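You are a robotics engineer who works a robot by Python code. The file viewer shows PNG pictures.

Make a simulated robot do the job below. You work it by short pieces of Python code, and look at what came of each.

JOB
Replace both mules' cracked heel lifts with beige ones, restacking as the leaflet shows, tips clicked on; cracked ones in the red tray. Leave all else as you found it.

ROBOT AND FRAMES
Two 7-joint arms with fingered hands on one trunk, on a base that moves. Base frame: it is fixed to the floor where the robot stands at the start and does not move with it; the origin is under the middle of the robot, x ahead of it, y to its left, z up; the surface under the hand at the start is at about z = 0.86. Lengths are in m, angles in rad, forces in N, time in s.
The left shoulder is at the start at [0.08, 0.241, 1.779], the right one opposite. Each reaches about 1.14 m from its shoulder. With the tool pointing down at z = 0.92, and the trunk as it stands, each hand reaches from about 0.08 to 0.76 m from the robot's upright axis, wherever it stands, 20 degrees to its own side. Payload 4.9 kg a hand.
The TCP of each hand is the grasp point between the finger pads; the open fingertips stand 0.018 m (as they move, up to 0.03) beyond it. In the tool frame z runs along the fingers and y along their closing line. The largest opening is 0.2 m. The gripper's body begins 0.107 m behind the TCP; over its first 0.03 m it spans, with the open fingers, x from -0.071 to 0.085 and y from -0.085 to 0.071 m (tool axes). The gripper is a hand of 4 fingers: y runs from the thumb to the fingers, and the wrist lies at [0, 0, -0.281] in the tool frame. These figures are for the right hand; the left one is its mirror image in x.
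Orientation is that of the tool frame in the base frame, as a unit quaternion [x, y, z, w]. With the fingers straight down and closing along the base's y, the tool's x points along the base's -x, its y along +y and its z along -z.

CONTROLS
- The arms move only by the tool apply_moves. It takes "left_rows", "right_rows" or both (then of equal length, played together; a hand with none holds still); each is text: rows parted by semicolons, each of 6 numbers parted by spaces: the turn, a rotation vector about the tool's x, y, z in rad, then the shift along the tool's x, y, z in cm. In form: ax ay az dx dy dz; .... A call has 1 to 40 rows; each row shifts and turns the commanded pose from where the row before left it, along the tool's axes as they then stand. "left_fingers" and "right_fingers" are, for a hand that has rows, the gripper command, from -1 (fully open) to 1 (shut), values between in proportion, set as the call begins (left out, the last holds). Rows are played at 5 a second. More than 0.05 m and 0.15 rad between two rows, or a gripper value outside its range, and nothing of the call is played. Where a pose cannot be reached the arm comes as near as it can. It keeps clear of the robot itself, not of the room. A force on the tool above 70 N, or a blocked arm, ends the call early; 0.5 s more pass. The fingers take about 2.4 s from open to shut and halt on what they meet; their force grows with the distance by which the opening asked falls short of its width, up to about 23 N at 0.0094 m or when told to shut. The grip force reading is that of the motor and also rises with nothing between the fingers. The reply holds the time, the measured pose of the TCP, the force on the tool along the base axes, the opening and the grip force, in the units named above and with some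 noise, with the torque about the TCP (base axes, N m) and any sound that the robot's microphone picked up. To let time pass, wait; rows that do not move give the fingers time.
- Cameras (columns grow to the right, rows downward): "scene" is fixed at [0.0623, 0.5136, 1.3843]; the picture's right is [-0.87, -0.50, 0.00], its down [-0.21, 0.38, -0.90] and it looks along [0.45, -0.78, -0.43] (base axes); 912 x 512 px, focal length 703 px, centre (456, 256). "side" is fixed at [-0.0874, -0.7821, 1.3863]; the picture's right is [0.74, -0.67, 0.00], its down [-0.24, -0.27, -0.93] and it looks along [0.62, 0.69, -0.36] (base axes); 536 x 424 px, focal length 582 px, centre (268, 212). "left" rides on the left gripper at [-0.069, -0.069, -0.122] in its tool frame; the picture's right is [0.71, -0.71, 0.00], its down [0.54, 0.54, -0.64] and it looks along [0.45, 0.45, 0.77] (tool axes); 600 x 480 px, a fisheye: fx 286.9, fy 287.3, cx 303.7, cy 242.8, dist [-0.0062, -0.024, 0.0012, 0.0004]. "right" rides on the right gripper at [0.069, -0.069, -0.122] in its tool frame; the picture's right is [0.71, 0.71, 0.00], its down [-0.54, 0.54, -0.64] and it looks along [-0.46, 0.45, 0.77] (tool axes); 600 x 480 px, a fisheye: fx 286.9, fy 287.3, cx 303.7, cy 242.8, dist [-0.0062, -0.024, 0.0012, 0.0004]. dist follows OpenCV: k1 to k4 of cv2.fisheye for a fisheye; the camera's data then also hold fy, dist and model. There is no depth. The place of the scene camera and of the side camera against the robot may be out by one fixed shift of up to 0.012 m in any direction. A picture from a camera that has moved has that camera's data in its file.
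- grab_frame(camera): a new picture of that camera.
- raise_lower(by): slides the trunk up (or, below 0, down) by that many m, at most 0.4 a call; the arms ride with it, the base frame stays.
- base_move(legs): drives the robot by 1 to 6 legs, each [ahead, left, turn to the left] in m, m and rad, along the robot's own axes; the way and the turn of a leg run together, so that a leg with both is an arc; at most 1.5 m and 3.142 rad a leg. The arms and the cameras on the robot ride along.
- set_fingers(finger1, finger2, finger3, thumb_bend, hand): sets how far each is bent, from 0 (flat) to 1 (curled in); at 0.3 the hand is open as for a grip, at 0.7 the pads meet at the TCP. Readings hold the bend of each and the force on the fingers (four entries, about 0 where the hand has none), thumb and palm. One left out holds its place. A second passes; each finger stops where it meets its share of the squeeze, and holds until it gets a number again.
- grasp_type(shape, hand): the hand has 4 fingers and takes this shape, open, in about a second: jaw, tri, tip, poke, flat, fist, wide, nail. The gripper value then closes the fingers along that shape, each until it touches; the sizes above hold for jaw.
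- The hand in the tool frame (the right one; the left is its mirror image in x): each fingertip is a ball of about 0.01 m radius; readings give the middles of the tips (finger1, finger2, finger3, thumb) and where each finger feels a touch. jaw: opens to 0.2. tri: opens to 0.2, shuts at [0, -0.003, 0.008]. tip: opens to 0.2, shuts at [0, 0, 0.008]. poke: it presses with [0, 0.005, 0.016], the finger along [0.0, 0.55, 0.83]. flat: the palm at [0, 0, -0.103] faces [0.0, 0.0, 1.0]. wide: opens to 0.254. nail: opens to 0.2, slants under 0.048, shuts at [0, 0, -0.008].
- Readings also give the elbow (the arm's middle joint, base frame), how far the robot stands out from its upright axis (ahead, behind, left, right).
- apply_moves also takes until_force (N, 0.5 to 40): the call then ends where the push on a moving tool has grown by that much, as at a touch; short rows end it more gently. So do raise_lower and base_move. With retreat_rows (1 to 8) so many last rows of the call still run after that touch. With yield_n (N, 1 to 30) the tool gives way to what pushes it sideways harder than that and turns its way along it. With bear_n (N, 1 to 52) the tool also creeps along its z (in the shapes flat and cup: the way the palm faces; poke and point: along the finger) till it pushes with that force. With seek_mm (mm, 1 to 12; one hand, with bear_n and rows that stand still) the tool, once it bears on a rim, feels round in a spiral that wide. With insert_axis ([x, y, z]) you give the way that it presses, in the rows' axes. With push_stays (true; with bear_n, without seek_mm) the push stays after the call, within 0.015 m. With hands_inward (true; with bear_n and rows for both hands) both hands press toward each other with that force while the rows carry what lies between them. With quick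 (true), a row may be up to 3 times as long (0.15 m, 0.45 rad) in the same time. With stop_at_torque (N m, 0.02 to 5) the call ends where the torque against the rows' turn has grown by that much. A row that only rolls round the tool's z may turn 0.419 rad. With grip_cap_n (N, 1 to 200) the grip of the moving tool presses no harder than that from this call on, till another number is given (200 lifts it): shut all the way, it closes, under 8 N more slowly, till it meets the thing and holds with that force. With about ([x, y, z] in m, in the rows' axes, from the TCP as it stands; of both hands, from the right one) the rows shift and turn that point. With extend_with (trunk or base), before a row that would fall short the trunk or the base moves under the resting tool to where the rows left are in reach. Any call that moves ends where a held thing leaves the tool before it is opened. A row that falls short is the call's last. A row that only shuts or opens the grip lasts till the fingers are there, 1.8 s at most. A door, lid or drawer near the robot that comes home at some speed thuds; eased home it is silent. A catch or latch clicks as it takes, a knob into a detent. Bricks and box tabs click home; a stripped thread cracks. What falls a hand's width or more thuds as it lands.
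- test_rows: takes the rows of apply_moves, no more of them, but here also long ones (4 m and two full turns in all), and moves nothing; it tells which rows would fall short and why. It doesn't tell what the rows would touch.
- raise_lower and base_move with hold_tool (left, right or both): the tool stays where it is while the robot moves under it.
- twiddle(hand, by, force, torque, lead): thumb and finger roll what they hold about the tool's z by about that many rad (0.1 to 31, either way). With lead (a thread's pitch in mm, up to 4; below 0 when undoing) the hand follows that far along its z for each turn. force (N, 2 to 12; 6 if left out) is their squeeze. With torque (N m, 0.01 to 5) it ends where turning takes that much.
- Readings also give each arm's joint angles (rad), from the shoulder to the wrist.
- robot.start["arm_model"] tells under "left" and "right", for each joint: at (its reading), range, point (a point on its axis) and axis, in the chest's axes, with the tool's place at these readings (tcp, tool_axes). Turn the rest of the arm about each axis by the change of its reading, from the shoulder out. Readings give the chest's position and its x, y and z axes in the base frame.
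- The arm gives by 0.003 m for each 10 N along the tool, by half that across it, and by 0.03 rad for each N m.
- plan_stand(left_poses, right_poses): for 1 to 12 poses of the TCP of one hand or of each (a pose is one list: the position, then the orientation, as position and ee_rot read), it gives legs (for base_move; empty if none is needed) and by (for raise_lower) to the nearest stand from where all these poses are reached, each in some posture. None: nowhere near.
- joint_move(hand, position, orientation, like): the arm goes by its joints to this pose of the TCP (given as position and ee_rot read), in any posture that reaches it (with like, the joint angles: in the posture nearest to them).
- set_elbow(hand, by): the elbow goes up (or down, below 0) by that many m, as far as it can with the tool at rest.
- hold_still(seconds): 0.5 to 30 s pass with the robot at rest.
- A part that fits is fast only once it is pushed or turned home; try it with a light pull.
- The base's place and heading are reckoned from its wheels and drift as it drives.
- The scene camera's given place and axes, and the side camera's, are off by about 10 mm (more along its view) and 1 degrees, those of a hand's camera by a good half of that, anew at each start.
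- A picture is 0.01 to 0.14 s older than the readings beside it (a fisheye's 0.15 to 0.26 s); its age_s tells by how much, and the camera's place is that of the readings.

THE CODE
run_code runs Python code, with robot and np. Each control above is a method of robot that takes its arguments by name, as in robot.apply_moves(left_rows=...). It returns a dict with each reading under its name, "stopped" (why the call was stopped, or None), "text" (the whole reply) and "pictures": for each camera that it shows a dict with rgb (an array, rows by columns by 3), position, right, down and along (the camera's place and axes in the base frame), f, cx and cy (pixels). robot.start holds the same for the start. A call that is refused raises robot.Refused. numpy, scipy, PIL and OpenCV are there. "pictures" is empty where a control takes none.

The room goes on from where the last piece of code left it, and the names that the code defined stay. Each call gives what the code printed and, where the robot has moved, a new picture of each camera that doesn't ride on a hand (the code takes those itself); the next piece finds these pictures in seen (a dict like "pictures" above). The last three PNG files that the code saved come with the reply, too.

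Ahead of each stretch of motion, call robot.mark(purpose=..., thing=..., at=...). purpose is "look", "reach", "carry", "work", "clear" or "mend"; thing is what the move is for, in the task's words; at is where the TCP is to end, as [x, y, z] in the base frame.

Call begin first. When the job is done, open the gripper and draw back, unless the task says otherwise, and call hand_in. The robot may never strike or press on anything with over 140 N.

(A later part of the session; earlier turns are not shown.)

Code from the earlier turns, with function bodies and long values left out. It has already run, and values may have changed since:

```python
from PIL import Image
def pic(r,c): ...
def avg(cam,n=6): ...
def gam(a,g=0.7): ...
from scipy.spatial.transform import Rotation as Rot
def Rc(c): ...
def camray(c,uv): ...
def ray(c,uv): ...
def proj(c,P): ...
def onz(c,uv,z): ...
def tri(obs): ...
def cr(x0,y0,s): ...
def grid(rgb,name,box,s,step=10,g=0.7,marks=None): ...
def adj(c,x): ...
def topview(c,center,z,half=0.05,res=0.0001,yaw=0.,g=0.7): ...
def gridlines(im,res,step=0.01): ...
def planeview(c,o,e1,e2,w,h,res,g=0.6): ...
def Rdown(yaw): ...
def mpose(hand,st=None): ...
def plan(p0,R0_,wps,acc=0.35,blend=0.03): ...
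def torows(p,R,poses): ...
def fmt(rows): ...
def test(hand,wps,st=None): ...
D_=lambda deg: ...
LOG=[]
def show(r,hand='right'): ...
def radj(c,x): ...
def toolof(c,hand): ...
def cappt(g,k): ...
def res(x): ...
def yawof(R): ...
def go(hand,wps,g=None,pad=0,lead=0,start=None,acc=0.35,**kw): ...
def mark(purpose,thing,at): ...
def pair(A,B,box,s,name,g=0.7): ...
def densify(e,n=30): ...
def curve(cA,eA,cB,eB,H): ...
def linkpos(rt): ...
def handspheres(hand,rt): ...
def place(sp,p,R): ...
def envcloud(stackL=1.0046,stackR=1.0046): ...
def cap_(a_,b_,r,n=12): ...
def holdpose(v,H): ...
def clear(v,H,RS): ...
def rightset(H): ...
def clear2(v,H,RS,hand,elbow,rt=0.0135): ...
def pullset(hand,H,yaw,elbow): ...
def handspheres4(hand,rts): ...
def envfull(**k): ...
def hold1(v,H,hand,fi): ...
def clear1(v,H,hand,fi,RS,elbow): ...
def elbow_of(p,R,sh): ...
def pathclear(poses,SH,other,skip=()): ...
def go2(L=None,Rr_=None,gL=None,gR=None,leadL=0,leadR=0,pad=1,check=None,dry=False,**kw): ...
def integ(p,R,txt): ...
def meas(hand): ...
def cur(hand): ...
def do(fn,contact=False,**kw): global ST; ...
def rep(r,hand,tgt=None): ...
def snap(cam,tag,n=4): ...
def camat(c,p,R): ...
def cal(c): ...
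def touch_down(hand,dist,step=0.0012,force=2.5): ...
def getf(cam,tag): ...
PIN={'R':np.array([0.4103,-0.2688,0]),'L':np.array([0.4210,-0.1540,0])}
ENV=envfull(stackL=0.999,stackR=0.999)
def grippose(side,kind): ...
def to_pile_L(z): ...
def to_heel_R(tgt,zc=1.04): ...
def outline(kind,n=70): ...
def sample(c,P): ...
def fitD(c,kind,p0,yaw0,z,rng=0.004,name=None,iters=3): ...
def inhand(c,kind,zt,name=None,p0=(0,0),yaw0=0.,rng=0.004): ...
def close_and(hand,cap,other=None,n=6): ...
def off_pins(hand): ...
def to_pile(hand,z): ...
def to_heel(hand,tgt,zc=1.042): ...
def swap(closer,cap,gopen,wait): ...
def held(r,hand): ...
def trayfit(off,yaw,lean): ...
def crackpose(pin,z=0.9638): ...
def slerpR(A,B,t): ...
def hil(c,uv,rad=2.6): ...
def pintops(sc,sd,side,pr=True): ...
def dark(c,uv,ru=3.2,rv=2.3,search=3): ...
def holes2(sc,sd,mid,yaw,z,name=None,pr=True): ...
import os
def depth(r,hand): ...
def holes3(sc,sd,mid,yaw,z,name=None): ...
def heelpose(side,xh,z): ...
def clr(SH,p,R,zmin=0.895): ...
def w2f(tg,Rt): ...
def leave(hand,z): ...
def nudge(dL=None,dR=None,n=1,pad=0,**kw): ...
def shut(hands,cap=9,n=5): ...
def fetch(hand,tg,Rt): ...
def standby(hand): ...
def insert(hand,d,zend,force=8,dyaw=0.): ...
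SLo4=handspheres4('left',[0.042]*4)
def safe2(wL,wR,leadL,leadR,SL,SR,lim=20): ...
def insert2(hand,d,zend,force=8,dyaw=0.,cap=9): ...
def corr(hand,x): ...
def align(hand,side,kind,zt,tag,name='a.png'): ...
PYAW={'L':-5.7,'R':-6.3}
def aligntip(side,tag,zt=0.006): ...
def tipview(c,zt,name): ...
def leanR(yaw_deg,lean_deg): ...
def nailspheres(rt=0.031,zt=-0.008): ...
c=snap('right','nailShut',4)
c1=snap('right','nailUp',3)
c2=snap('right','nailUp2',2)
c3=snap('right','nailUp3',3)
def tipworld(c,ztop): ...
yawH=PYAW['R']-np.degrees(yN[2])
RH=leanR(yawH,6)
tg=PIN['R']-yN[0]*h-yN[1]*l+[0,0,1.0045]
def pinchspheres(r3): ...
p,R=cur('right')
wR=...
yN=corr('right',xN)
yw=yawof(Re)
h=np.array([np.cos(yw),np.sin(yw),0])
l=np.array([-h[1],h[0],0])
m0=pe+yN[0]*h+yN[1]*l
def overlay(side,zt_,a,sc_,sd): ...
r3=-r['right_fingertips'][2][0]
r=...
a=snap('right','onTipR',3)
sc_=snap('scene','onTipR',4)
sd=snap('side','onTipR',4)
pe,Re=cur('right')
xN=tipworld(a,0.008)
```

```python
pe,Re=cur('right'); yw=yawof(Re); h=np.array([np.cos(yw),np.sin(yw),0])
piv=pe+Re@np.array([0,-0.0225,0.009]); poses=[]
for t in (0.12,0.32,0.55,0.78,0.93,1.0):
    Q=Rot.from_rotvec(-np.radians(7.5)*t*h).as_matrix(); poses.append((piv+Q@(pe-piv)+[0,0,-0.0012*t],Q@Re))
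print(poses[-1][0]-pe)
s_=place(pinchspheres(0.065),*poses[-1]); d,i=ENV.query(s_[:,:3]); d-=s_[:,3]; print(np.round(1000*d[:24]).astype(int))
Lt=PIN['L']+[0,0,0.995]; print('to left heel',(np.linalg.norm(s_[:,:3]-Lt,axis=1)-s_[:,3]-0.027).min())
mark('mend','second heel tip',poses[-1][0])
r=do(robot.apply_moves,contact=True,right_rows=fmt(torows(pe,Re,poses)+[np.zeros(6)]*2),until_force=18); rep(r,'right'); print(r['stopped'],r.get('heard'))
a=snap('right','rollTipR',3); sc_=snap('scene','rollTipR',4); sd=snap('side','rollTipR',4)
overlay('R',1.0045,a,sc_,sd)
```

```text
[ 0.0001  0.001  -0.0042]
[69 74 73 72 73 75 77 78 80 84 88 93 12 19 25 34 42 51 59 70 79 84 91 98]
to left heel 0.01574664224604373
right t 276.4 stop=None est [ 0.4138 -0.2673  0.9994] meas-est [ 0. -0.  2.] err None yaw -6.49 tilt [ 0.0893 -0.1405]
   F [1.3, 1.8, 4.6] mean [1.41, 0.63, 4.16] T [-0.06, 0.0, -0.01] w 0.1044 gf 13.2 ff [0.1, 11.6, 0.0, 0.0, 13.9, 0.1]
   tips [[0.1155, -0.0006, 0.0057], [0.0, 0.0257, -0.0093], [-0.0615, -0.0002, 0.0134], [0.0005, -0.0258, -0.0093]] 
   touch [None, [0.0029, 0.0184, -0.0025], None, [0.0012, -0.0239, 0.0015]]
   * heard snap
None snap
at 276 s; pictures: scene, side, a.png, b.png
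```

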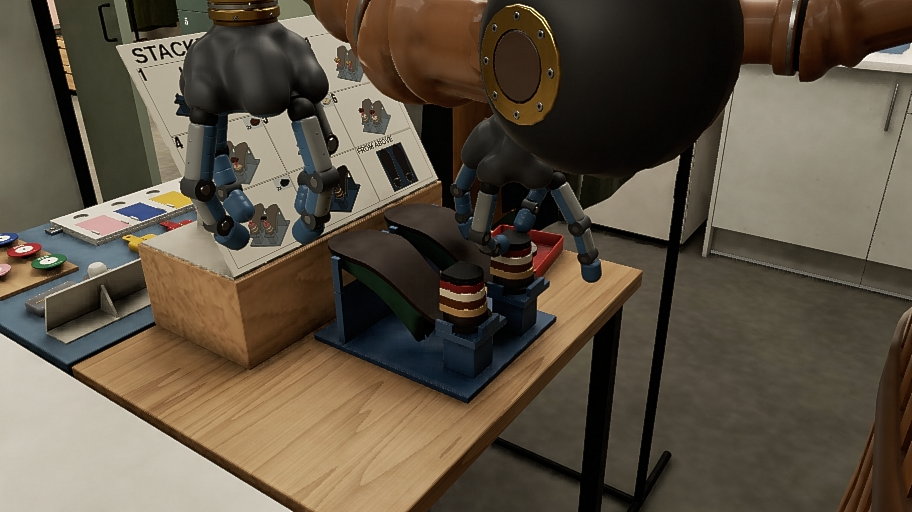

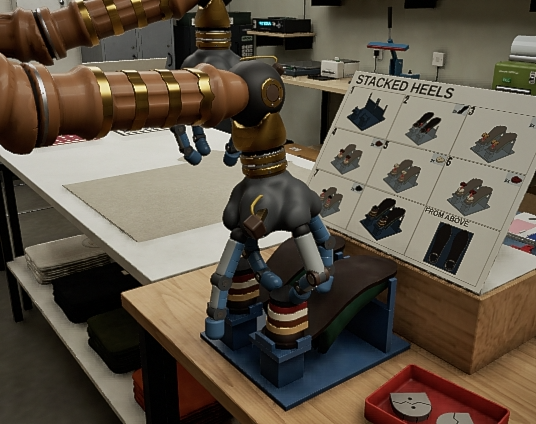

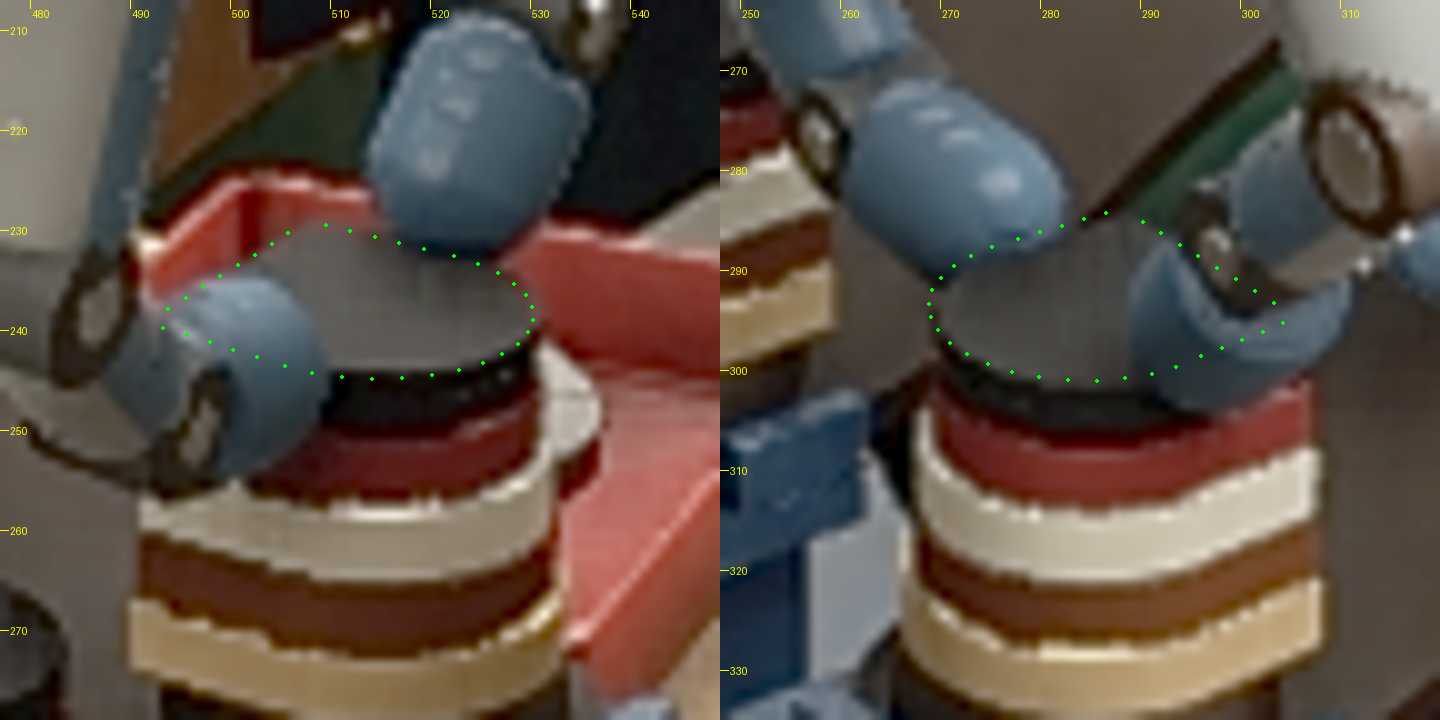

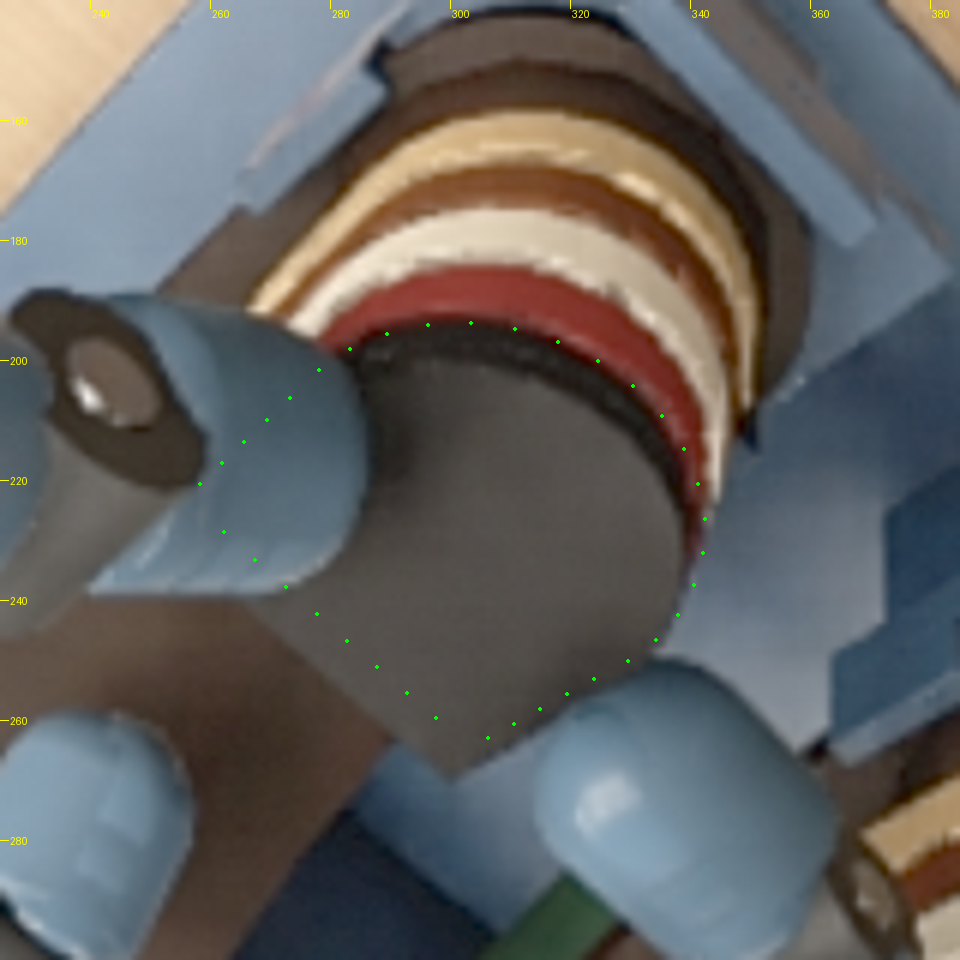

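```python
pe,Re=cur('right'); up=np.array([0.4108,-0.2688,1.042]); RJ=D_(-6.3)
mark('reach','second heel tip',up)
r=go('right',[(pe+[0,0,0.02],None,0.09,0.008),(up,RJ,0.09)],g=0.42,lead=1); print(r['stopped'],r.get('heard'),r['right_shape'])
if not r['stopped'] and r['right_position'][2]>1.038:
    r=do(robot.grasp_type,shape='jaw',hand='right'); rep(r,'right')
a=snap('right','overTipR',4); sc_=snap('scene','overTipR',4); sd=snap('side','overTipR',4)
x,q=fitD(cal(a),'tip',PIN['R'][:2],np.radians(-6.3),1.0045); print(x,np.degrees(x[2]),q)
overlay('R',1.0045,a,sc_,sd)
```

```text
right t 278.8 stop=None est [ 0.4106 -0.2687  1.042 ] meas-est [-0.5  0.4  0. ] err [-0.2  0.1  0. ] yaw -6.29 tilt [ 0.0009 -0.0005]
   F [0.2, -0.1, 0.0] mean None T [-0.03, 0.01, -0.04] w 0.0575 gf 0.0 ff [0.0, 0.0, 0.0, 0.0, 0.0, 0.1]
   tips [[0.1446, -0.0003, -0.0103], [0.0, 0.0384, -0.0005], [-0.1463, 0.0005, -0.0127], [0.0005, -0.0371, -0.0018]] 
   touch None
None None nail
right t 279.7 stop=None est [ 0.4106 -0.2687  1.042 ] meas-est [-0.4  0.5 -0.2] err None yaw -6.29 tilt [ 0.0009 -0.0005]
   F [0.2, -0.3, -0.3] mean None T [0.01, 0.0, 0.04] w 0.1883 gf 0.1 ff [0.0, 0.1, 0.0, 0.0, 0.0, 0.0]
   tips [[0.1127, 0.0007, 0.007], [0.0001, 0.1083, 0.0084], [-0.1096, 0.0003, 0.007], [0.0001, -0.109, 0.0093]] 
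   touch None
[ 0.4108 -0.2694 -0.126   1.0171] -7.2198202921122645 (68, 52, 0.15)
at 280 s; pictures: scene, side, a.png, b.png
```

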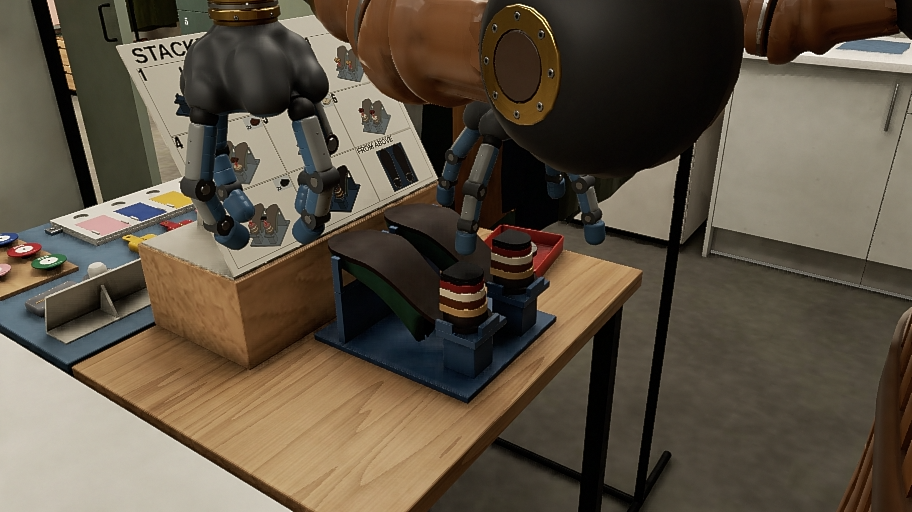

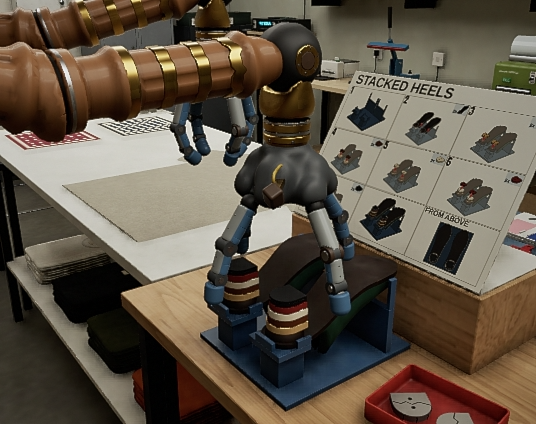

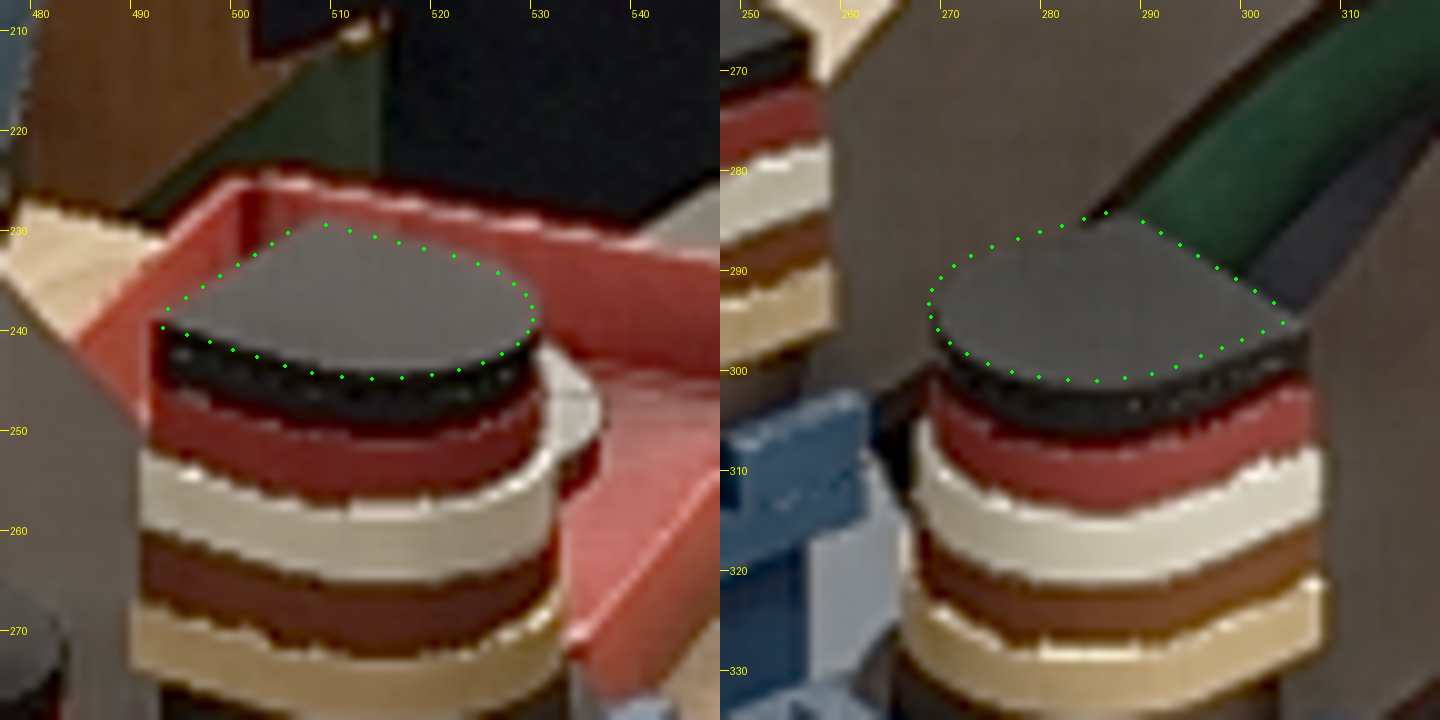

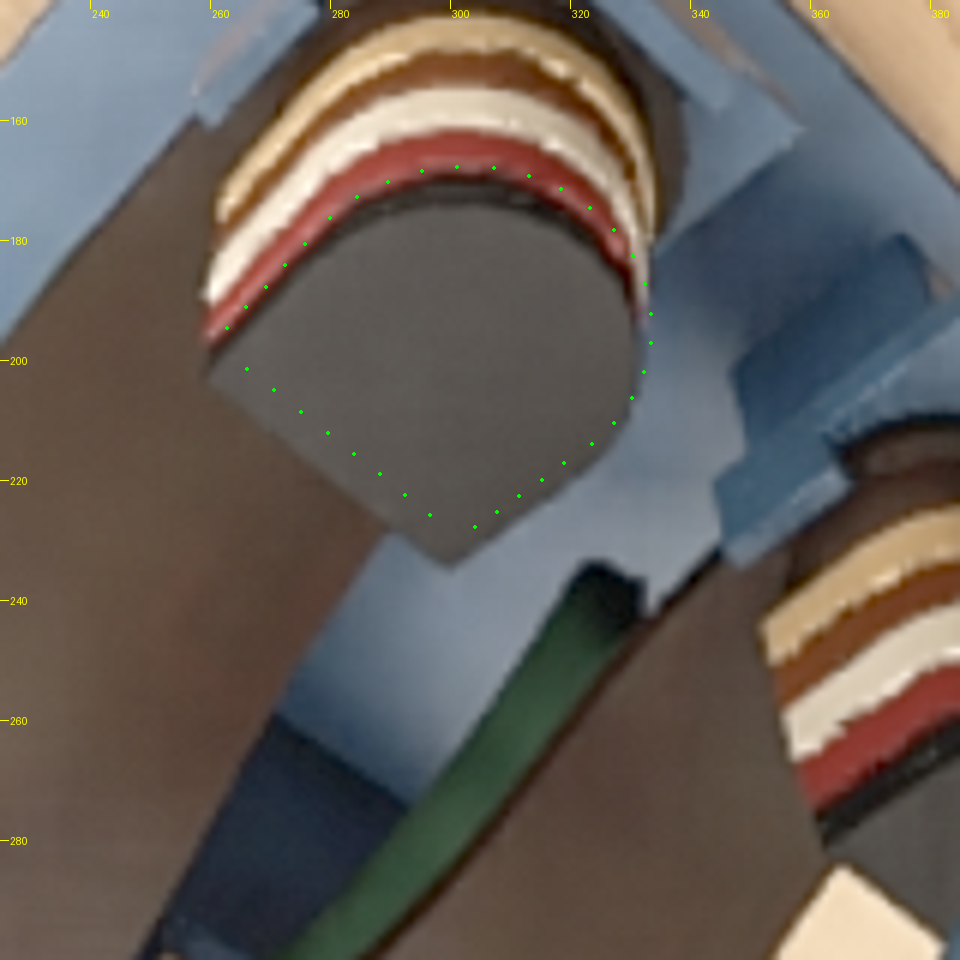

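```python
print(cur('right'))
print(PIN, PYAW)
```

```text
(array([ 0.4106, -0.2687,  1.042 ]), array([[-0.994 ,  0.1095,  0.0009],
       [ 0.1095,  0.994 , -0.0005],
       [-0.0009, -0.0004, -1.    ]]))
{'R': array([ 0.4108, -0.2681,  0.    ]), 'L': array([ 0.4214, -0.1533,  0.    ])} {'L': -5.7, 'R': -6.3}
at 280 s; pictures: none, as the robot has not moved
```

```python
for kw,r in LOG[-30:]:
    ks={k:(v if not k.endswith('_rows') else len(v.split(';'))) for k,v in kw.items()}
    h='left' if 'left_rows' in kw else 'right'
    print(round(r['clock'],1),ks,'|',h,r.get(h+'_position'),'F',r.get(h+'_wrist_force'),'w',r.get(h+'_grip_width'),r['stopped'],r.get('heard'))
sc_=snap('scene','chk'); sd=snap('side','chk'); hr=snap('right','chk')
grid(sc_['rgb'],'a.png',(400,170,580,350),5)
grid(sd['rgb'],'b.png',(180,200,350,370),5)
grid(hr['rgb'],'c.png',(0,0,600,480),1.6,step=50)
```

```text
221.2 {'left_rows': 18, 'right_rows': 18, 'right_fingers': 0.41} | left [0.4063, -0.0003, 0.8791] F [-0.4, -0.6, 3.3] w 0.0588 None None
223.6 {'grip_cap_n': 9, 'left_rows': 6, 'left_fingers': 1.0, 'right_rows': 6, 'right_fingers': 1.0} | left [0.4063, -0.0003, 0.8786] F [1.1, -0.7, 1.8] w 0.0433 None None
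225.3 {'left_rows': 6, 'grip_cap_n': 3} | left [0.4056, -0.0001, 0.9064] F [0.4, 0.3, -1.0] w 0.0417 None None
227.9 {'left_rows': 12} | left [0.4206, -0.1547, 1.022] F [-0.5, -0.3, 0.0] w 0.0416 None None
229.3 {'left_rows': 5, 'until_force': 7} | left [0.421, -0.1518, 1.0058] F [0.6, -0.2, -0.3] w 0.042 None None
233.2 {'left_rows': 13, 'left_fingers': 0.35} | left [0.5296, 0.0401, 1.129] F [0.4, -0.6, 0.1] w 0.0643 None None
237.2 {'right_rows': 17, 'grip_cap_n': 12} | right [0.4195, -0.1552, 1.0172] F [-0.5, 0.3, 0.3] w 0.0383 None None
239.0 {'right_rows': 7, 'until_force': 6, 'grip_cap_n': 16} | right [0.4184, -0.1558, 1.014] F [0.3, 0.0, 0.8] w 0.0377 stopped in row 6 (right hand): the force on the tool changed by as much as was asked; the commanded pose now lies on the row's line, as far along as the tool got None
240.2 {'right_rows': 5, 'bear_n': 15} | right [0.4197, -0.1549, 1.0085] F [-2.6, 0.8, 14.9] w 0.0385 None snap
241.3 {'right_rows': 5} | right [0.4197, -0.155, 1.0089] F [1.2, 0.7, 8.0] w 0.0388 None None
242.5 {'right_rows': 5} | right [0.4212, -0.1553, 1.0105] F [1.2, -0.2, -1.7] w 0.0377 None None
243.4 {'right_rows': 4} | right [0.4199, -0.1543, 1.0103] F [2.1, -0.8, -4.5] w 0.038 None None
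248.8 {'right_rows': 20, 'right_fingers': 0.42} | right [0.3595, -0.415, 0.8796] F [-0.4, -0.3, 3.9] w 0.0582 None None
250.4 {'grip_cap_n': 9, 'right_rows': 6, 'right_fingers': 1.0} | right [0.3598, -0.4153, 0.8796] F [0.5, -0.5, 1.5] w 0.0397 None None
251.7 {'right_rows': 4, 'grip_cap_n': 3} | right [0.3598, -0.4154, 0.8863] F [0.6, -0.7, -0.2] w 0.0378 None None
253.2 {'seconds': 0.8} | right [0.3589, -0.4145, 0.8883] F [-1.6, 1.7, 5.4] w 0.0202 None None
253.9 {'right_rows': 13} | right [0.3587, -0.4145, 0.8879] F [0.0, -0.1, 0.1] w 0.0185 stopped in row 1 (right hand): the held thing left the tool; the commanded pose is now the measured one None
255.3 {'shape': 'nail', 'hand': 'right'} | right [0.359, -0.4146, 0.8877] F [-0.2, -0.6, -0.1] w 0.1889 None None
260.1 {'right_rows': 9, 'right_fingers': 0.47} | right [0.3589, -0.4144, 0.8881] F [0.9, 0.2, 0.4] w 0.053 None None
263.0 {'right_rows': 11, 'right_fingers': 0.52, 'until_force': 3} | right [0.3616, -0.4113, 0.8616] F [-1.1, -0.5, 1.1] w 0.0482 stopped in row 11 (right hand): the force on the tool changed by as much as was asked; the commanded pose now lies on the row's line, as far along as the tool got None
265.1 {'right_rows': 6, 'right_fingers': 1.0, 'grip_cap_n': 5, 'bear_n': 3} | right [0.3628, -0.4104, 0.862] F [0.6, 0.7, 3.0] w 0.0396 None None
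266.3 {'right_rows': 5} | right [0.3622, -0.4103, 0.8728] F [0.1, -0.4, -1.0] w 0.0394 None None
267.8 {'right_rows': 6, 'grip_cap_n': 16} | right [0.3638, -0.4137, 0.8881] F [0.3, -0.1, -0.1] w 0.0383 None None
268.7 {'hand': 'right', 'finger3': 0.53} | right [0.3638, -0.4136, 0.8881] F [-0.3, 0.2, -0.6] w 0.1044 None None
272.0 {'right_rows': 16} | right [0.4138, -0.2683, 1.0044] F [0.5, 0.2, 0.9] w 0.1044 None None
273.2 {'hand': 'right', 'finger3': 0.53} | right [0.4138, -0.2685, 1.0045] F [0.4, 1.2, 0.7] w 0.1044 None None
274.6 {'right_rows': 6, 'until_force': 5} | right [0.4138, -0.2669, 1.0033] F [2.3, 0.3, 0.5] w 0.1044 stopped in row 4 (right hand): the force on the tool changed by as much as was asked; the commanded pose now lies on the row's line, as far along as the tool got None
276.4 {'right_rows': 8, 'until_force': 18} | right [0.4142, -0.2672, 1.0015] F [1.3, 1.8, 4.6] w 0.1044 None snap
278.8 {'right_rows': 5, 'right_fingers': 0.42} | right [0.4101, -0.2678, 1.0416] F [0.2, -0.1, 0.0] w 0.0575 None None
279.7 {'shape': 'jaw', 'hand': 'right'} | right [0.4102, -0.2677, 1.0414] F [0.2, -0.3, -0.3] w 0.1883 None None
at 280 s; pictures: a.png, b.png, c.png
```

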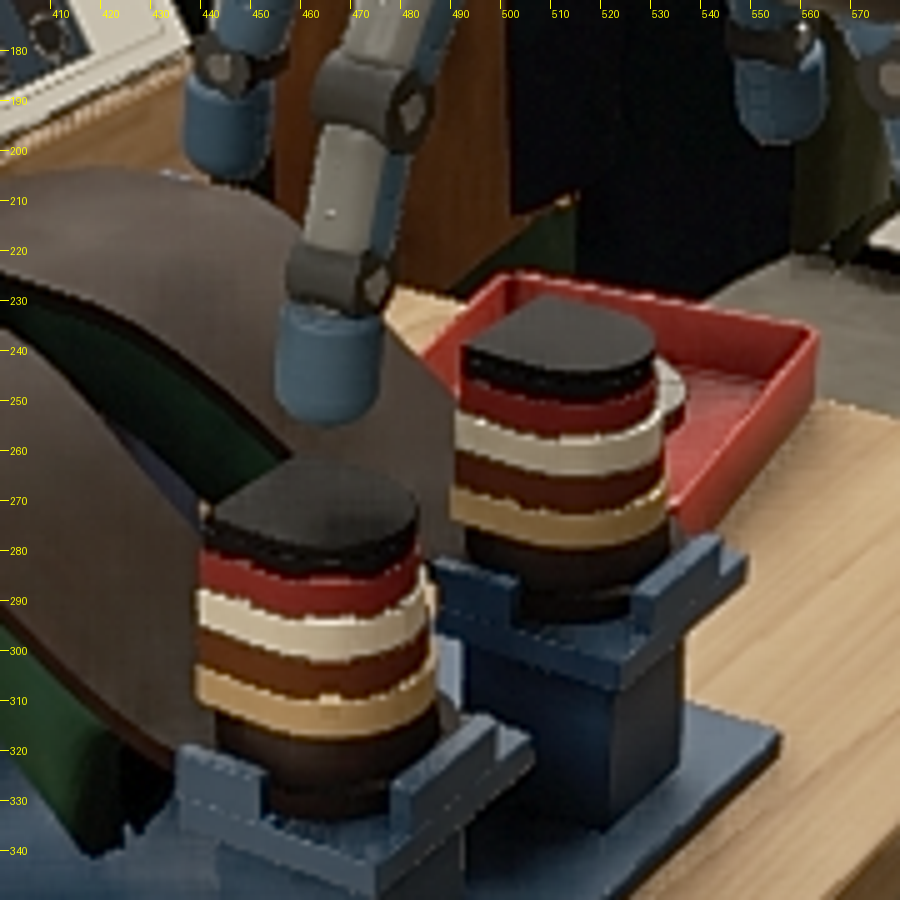

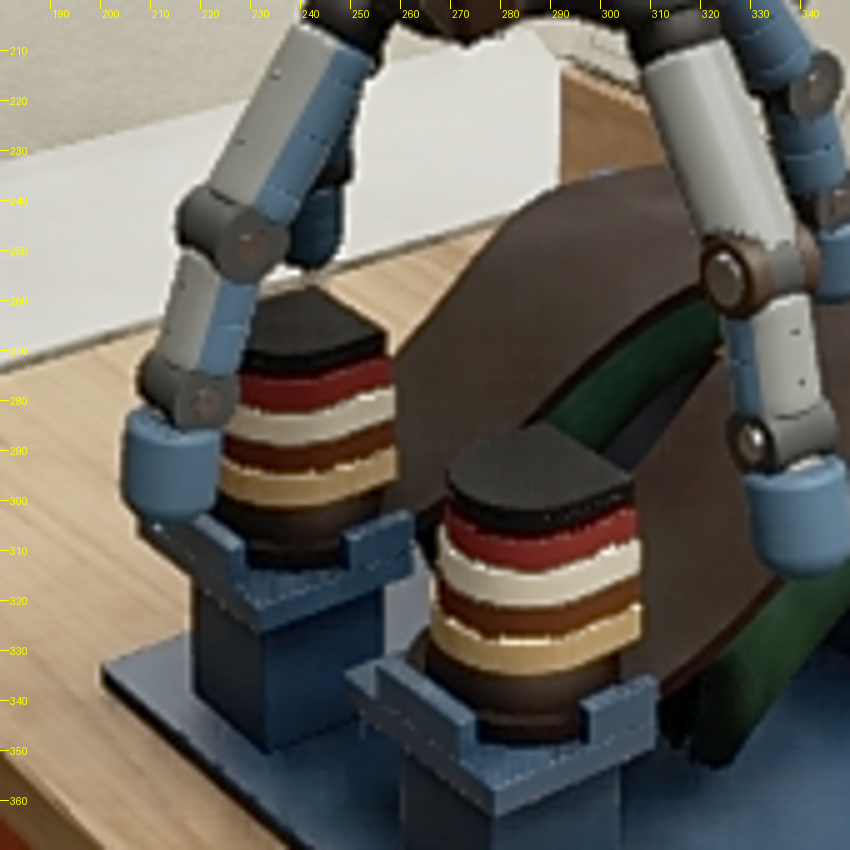

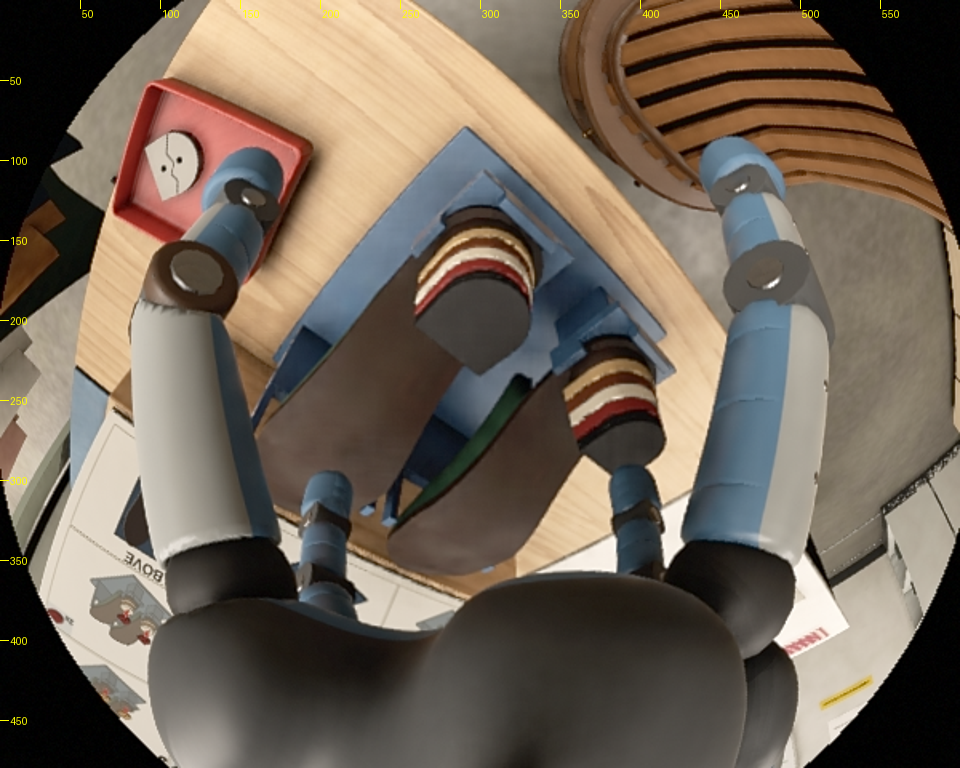

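```python
T=np.array([0.4106,-0.2692,1.0102])
mark('reach',"right mule's tip (to check it is clicked on)",T)
r=go('right',[(T,D_(-6.6),0.05)],g=0.42,lead=7,pad=1,until_force=5)
hr=snap('right','chk2'); sc_=snap('scene','chk2'); sd=snap('side','chk2')
grid(sc_['rgb'],'a.png',(440,190,580,310),6)
grid(sd['rgb'],'b.png',(230,245,350,365),6)
grid(hr['rgb'],'c.png',(200,130,420,330),4,step=20)
```

```text
right t 285.3 stop=None est [ 0.4108 -0.2694  1.0099] meas-est [ 0.7 -0.8 -0.6] err [ 0.2 -0.2 -0.3] yaw -6.70 tilt [-0.0006 -0.0007]
   F [-0.4, 0.3, -0.6] mean None T [-0.02, -0.01, 0.0] w 0.0577 gf 0.1 ff [0.1, 0.0, 0.1, 0.1, 0.0, 0.0]
   tips [[0.0385, 0.0001, 0.0085], [0.0005, 0.0386, 0.0081], [-0.0378, -0.0009, 0.0088], [-0.0009, -0.0385, 0.0079]] 
   touch None
at 285 s; pictures: scene, side, a.png, b.png, c.png
```

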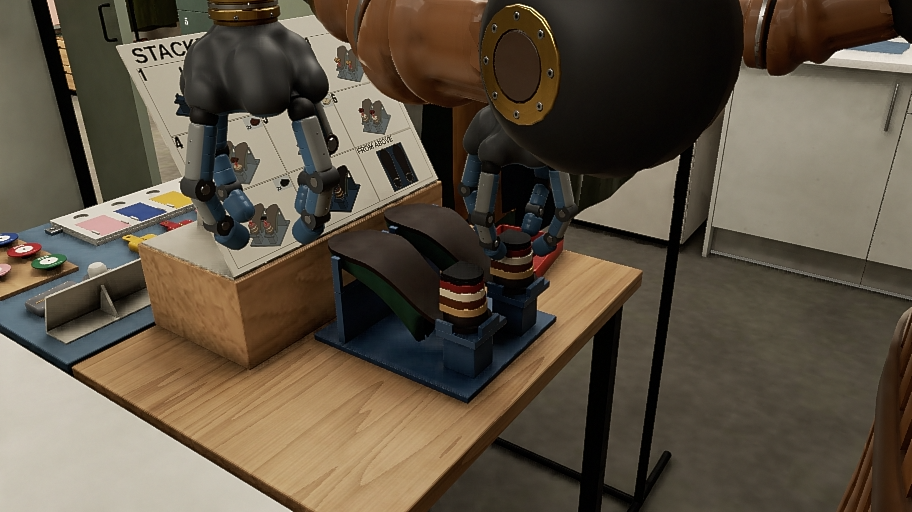

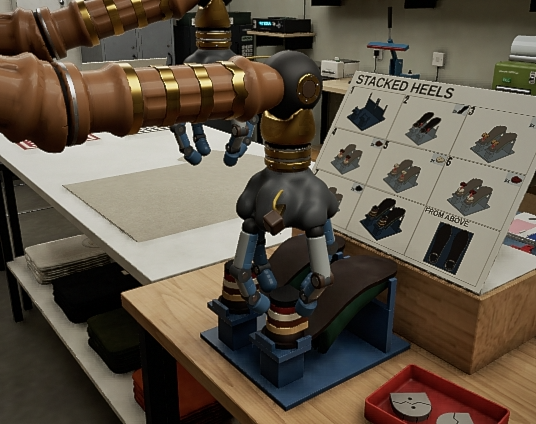

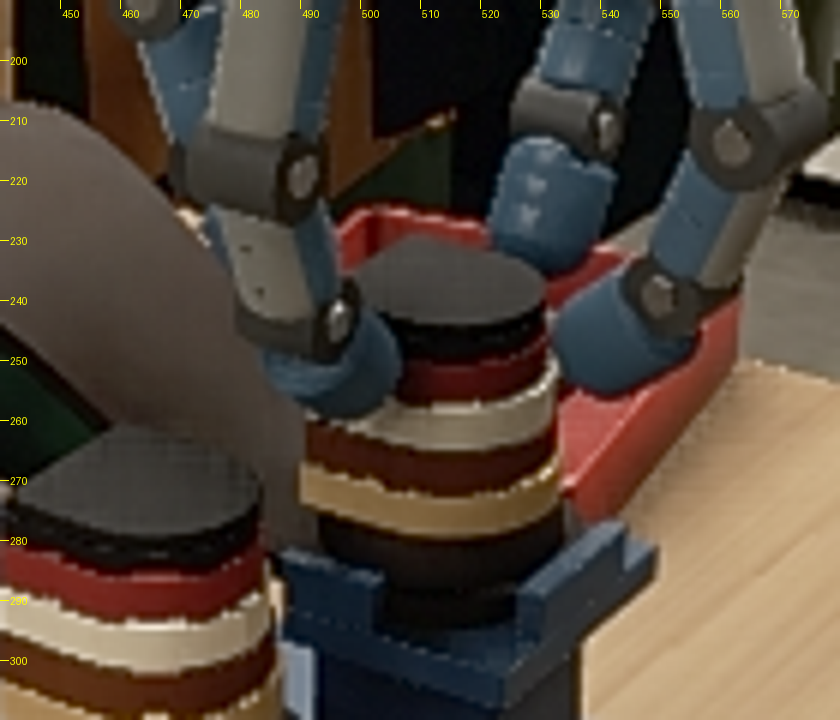

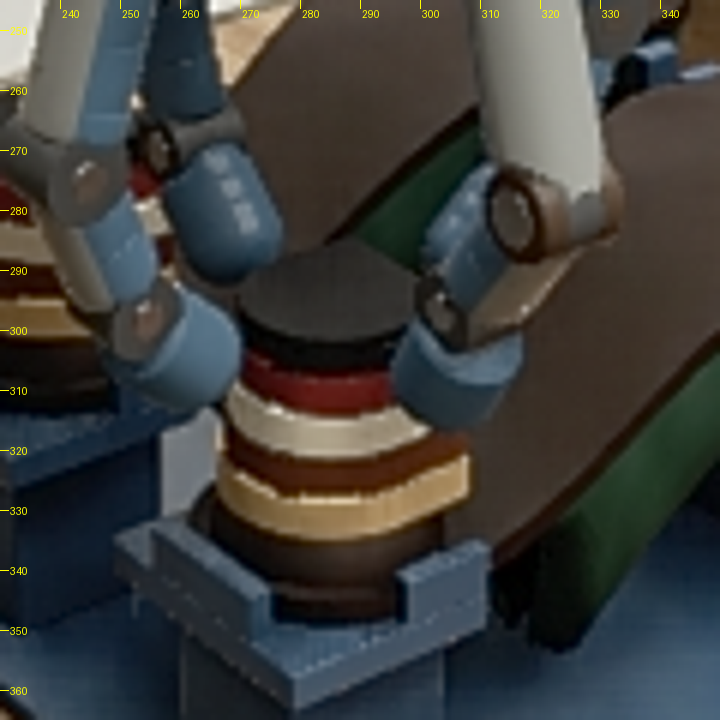

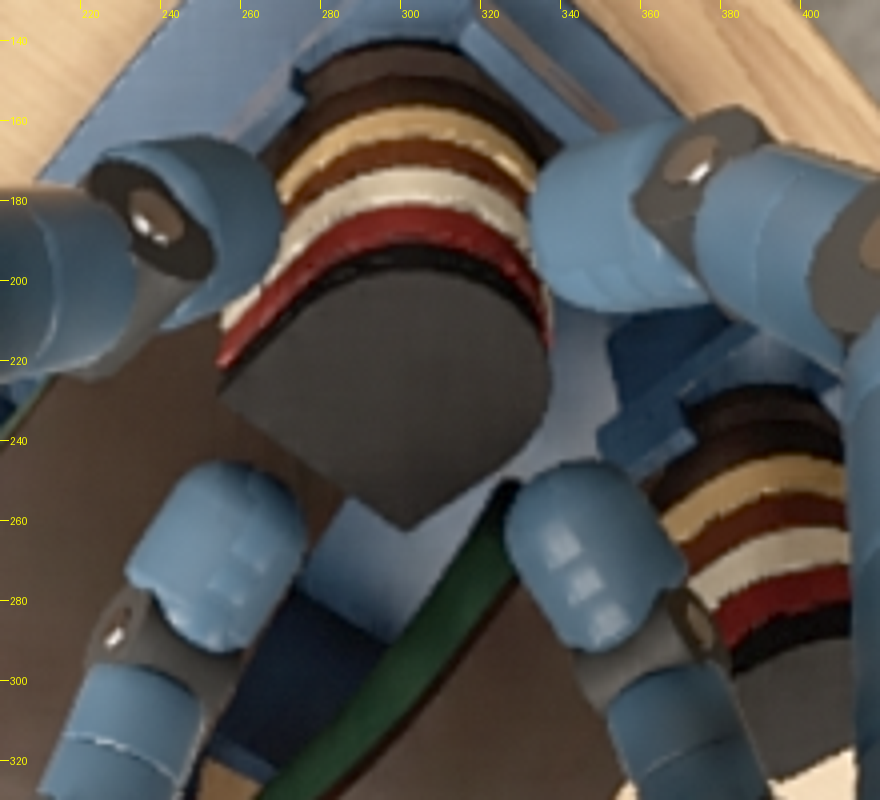

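```python
r=shut(['right'],cap=16,n=5); rep(r,'right')
hrA=snap('right','grip'); scA=snap('scene','grip'); sdA=snap('side','grip')
grid(scA['rgb'],'a.png',(440,190,580,310),6)
grid(sdA['rgb'],'b.png',(230,245,350,365),6)
grid(hrA['rgb'],'c.png',(200,130,420,330),4,step=20)
```

```text
right w 0.0407 ff [12.7, 13.2, 14.3, 0.1, 14.4, 0.0] F [1.3, -0.3, 1.1] (array([-0.1, -0.5, -0.2,  0.5]), np.float64(7.05)) None
right t 287.7 stop=None est [ 0.4108 -0.2694  1.0099] meas-est [ 0.3 -0.9 -1. ] err None yaw -6.70 tilt [-0.0006 -0.0007]
   F [1.3, -0.3, 1.1] mean [0.12, 0.0, -0.01] T [-0.05, 0.0, 0.01] w 0.0407 gf 16.1 ff [12.7, 13.2, 14.3, 0.1, 14.4, 0.0]
   tips [[0.0279, -0.0003, 0.007], [-0.0004, 0.0287, 0.0065], [-0.0288, 0.0, 0.0083], [-0.0004, -0.028, 0.0067]] 
   touch [[0.0234, -0.0003, 0.0069], [-0.0003, 0.0224, 0.006], [-0.0217, -0.0004, 0.0081], [0.0, -0.021, 0.0072]]
at 288 s; pictures: scene, side, a.png, b.png, c.png
```

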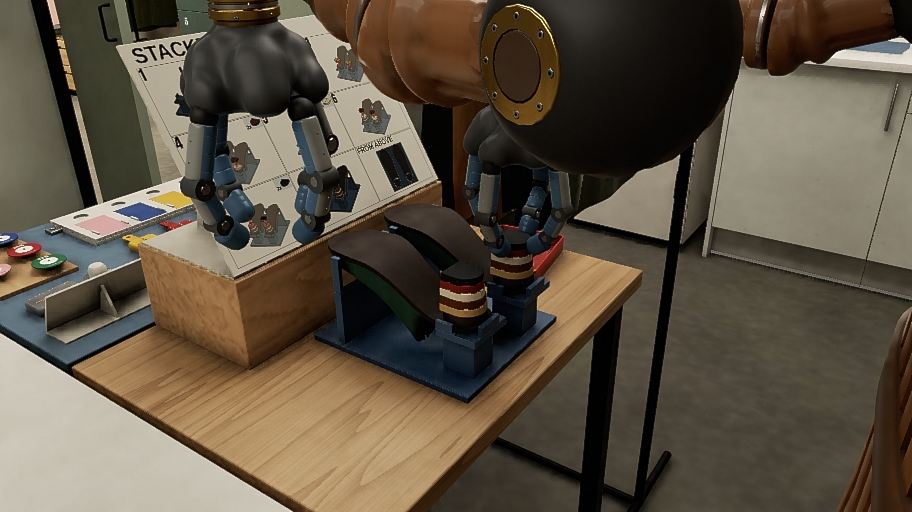

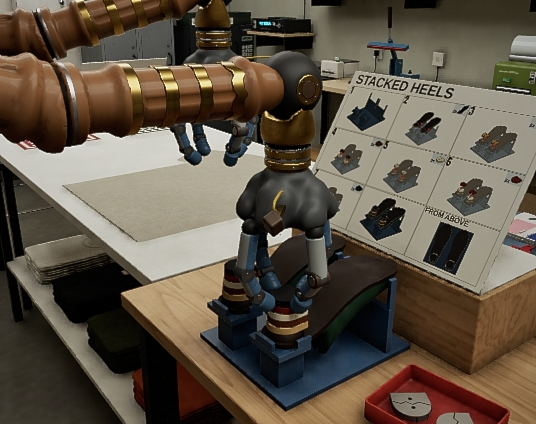

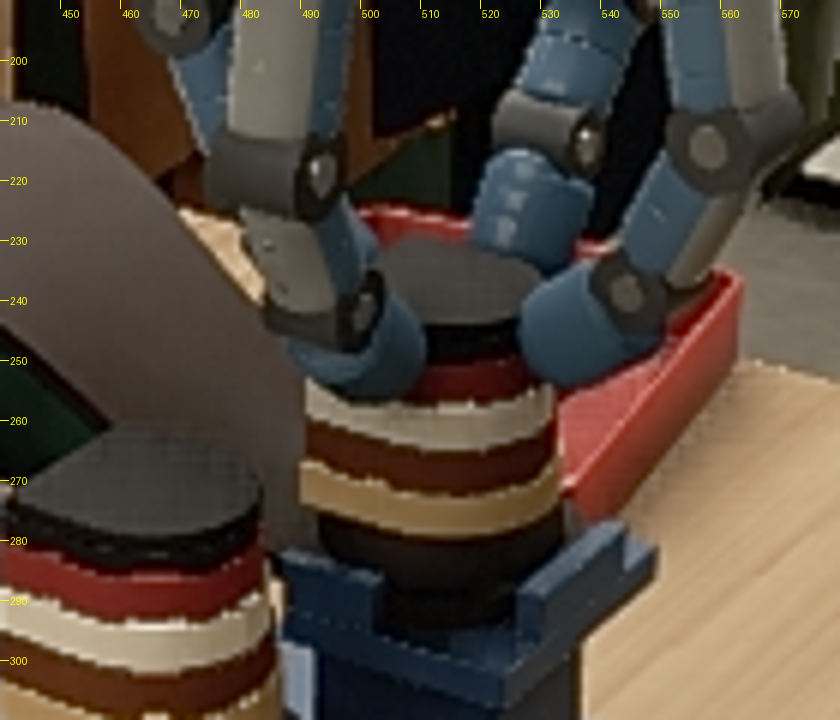

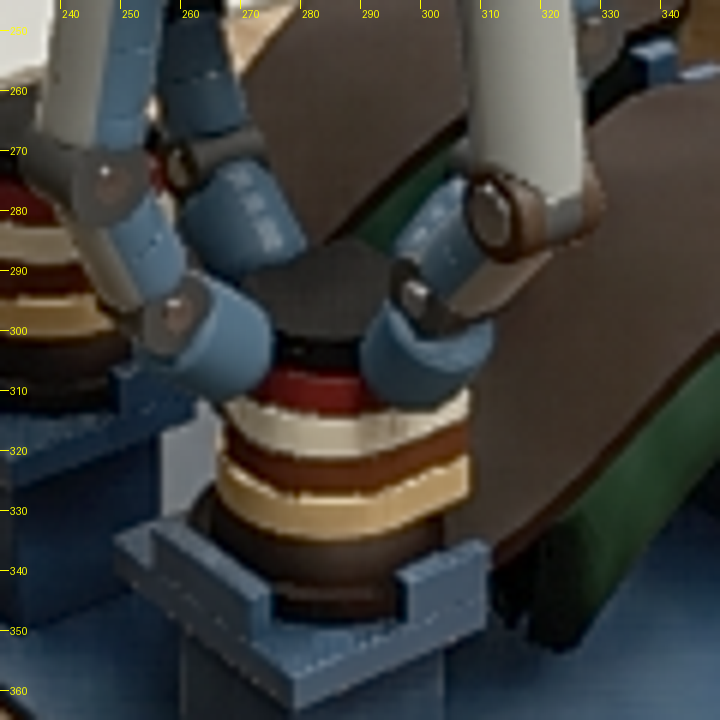

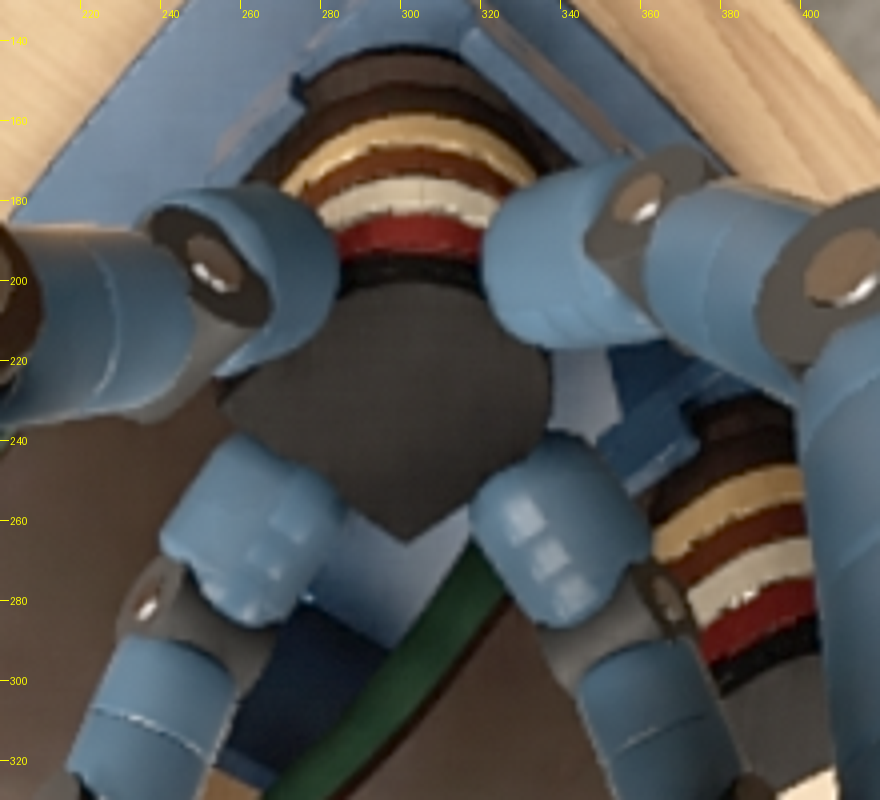

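```python
mark('work',"right mule's tip: press home and check with a light pull",cur('right')[0])
z0=cur('right')[0][2]
r=do(robot.apply_moves,contact=True,right_rows=fmt([np.zeros(6)]*5),bear_n=15); rep(r,'right'); print(r.get('heard'))
hrB=snap('right','press'); scB=snap('scene','press'); sdB=snap('side','press')
pair(scA,scB,(475,215,555,305),6,'a.png'); pair(sdA,sdB,(245,275,325,365),6,'b.png')
print(r['text'][-1500:])
```

```text
right t 288.9 stop=None est [ 0.4108 -0.2704  1.0072] meas-est [-0. -0. -0.] err None yaw -6.73 tilt [ 0.0001 -0.0017]
   F [-0.3, 0.2, 14.3] mean [0.12, -0.88, 11.13] T [-0.05, 0.02, -0.01] w 0.041 gf 17.0 ff [15.7, 15.5, 15.0, 0.1, 16.7, 0.0]
   tips [[0.0279, -0.0003, 0.007], [-0.0004, 0.0287, 0.0065], [-0.0282, 0.0001, 0.0072], [-0.0004, -0.028, 0.0067]] 
   touch [[0.0232, -0.0004, 0.0068], [0.0002, 0.0223, 0.0075], [-0.0221, -0.0005, 0.0074], [-0.0001, -0.0217, 0.0079]]
None
7]
left_mean force: [-0.25, 0.09, -0.04]
left_ft_torque: [-0.01, 0.02, -0.02]
left_grip_width: 0.0643
left_grasp_force: 0.1
left_shape: jaw
left_bend: [0.57, 0.57, 0.57, 0.57]
left_finger forces: [0.0, 0.0, 0.0, 0.1, 0.0, 0.0]
left_fingertips: [[-0.0422, 0.0004, 0.0078], [-0.0005, 0.042, 0.0081], [0.0416, -0.0002, 0.0083], [-0.0003, -0.0423, 0.0077]]
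left_joint angles: [-0.557, 0.093, 0.148, 1.759, -0.012, -1.852, 1.876]
left_elbow: [0.1544, 0.2008, 1.3373]
right_position: [0.4114, -0.2703, 1.0078]
right_ee_rot: [0.059, 0.998, -0.002, 0.001]
right_wrist_force: [-0.3, 0.2, 14.3]
right_mean force: [0.12, -0.88, 11.13]
right_ft_torque: [-0.05, 0.02, -0.01]
right_grip_width: 0.041
right_grasp_force: 17.0
right_shape: jaw
right_bend: [0.63, 0.63, 0.63, 0.62]
right_finger forces: [15.7, 15.5, 15.0, 0.1, 16.7, 0.0]
right_fingertips: [[0.0279, -0.0003, 0.007], [-0.0004, 0.0287, 0.0065], [-0.0282, 0.0001, 0.0072], [-0.0004, -0.028, 0.0067]]
right_touch: [[0.0232, -0.0004, 0.0068], [0.0002, 0.0223, 0.0075], [-0.0221, -0.0005, 0.0074], [-0.0001, -0.0217, 0.0079]]
right_joint angles: [0.204, -0.279, -0.087, 1.833, -0.028, -1.552, -1.573]
right_elbow: [-0.0014, -0.2202, 1.3377]
right joints allow a turn about the tool's z of: [5.411, -1.571]
trunk travel left (down, up): [-0.796, 0.044]
robot x, y, heading: [0.0015, -0.0031, -0.002]
stands out: [0.621, 0.3, 0.348, 0.355]
chest position: [0.0024, -0.0005, 1.7784]
chest axes: [[1.0, 0.0, -0.0015], [0.0, 1.0, 0.0001], [0.0015, -0.0001, 1.0]]
at 289 s; pictures: scene, side, a.png, b.png
```

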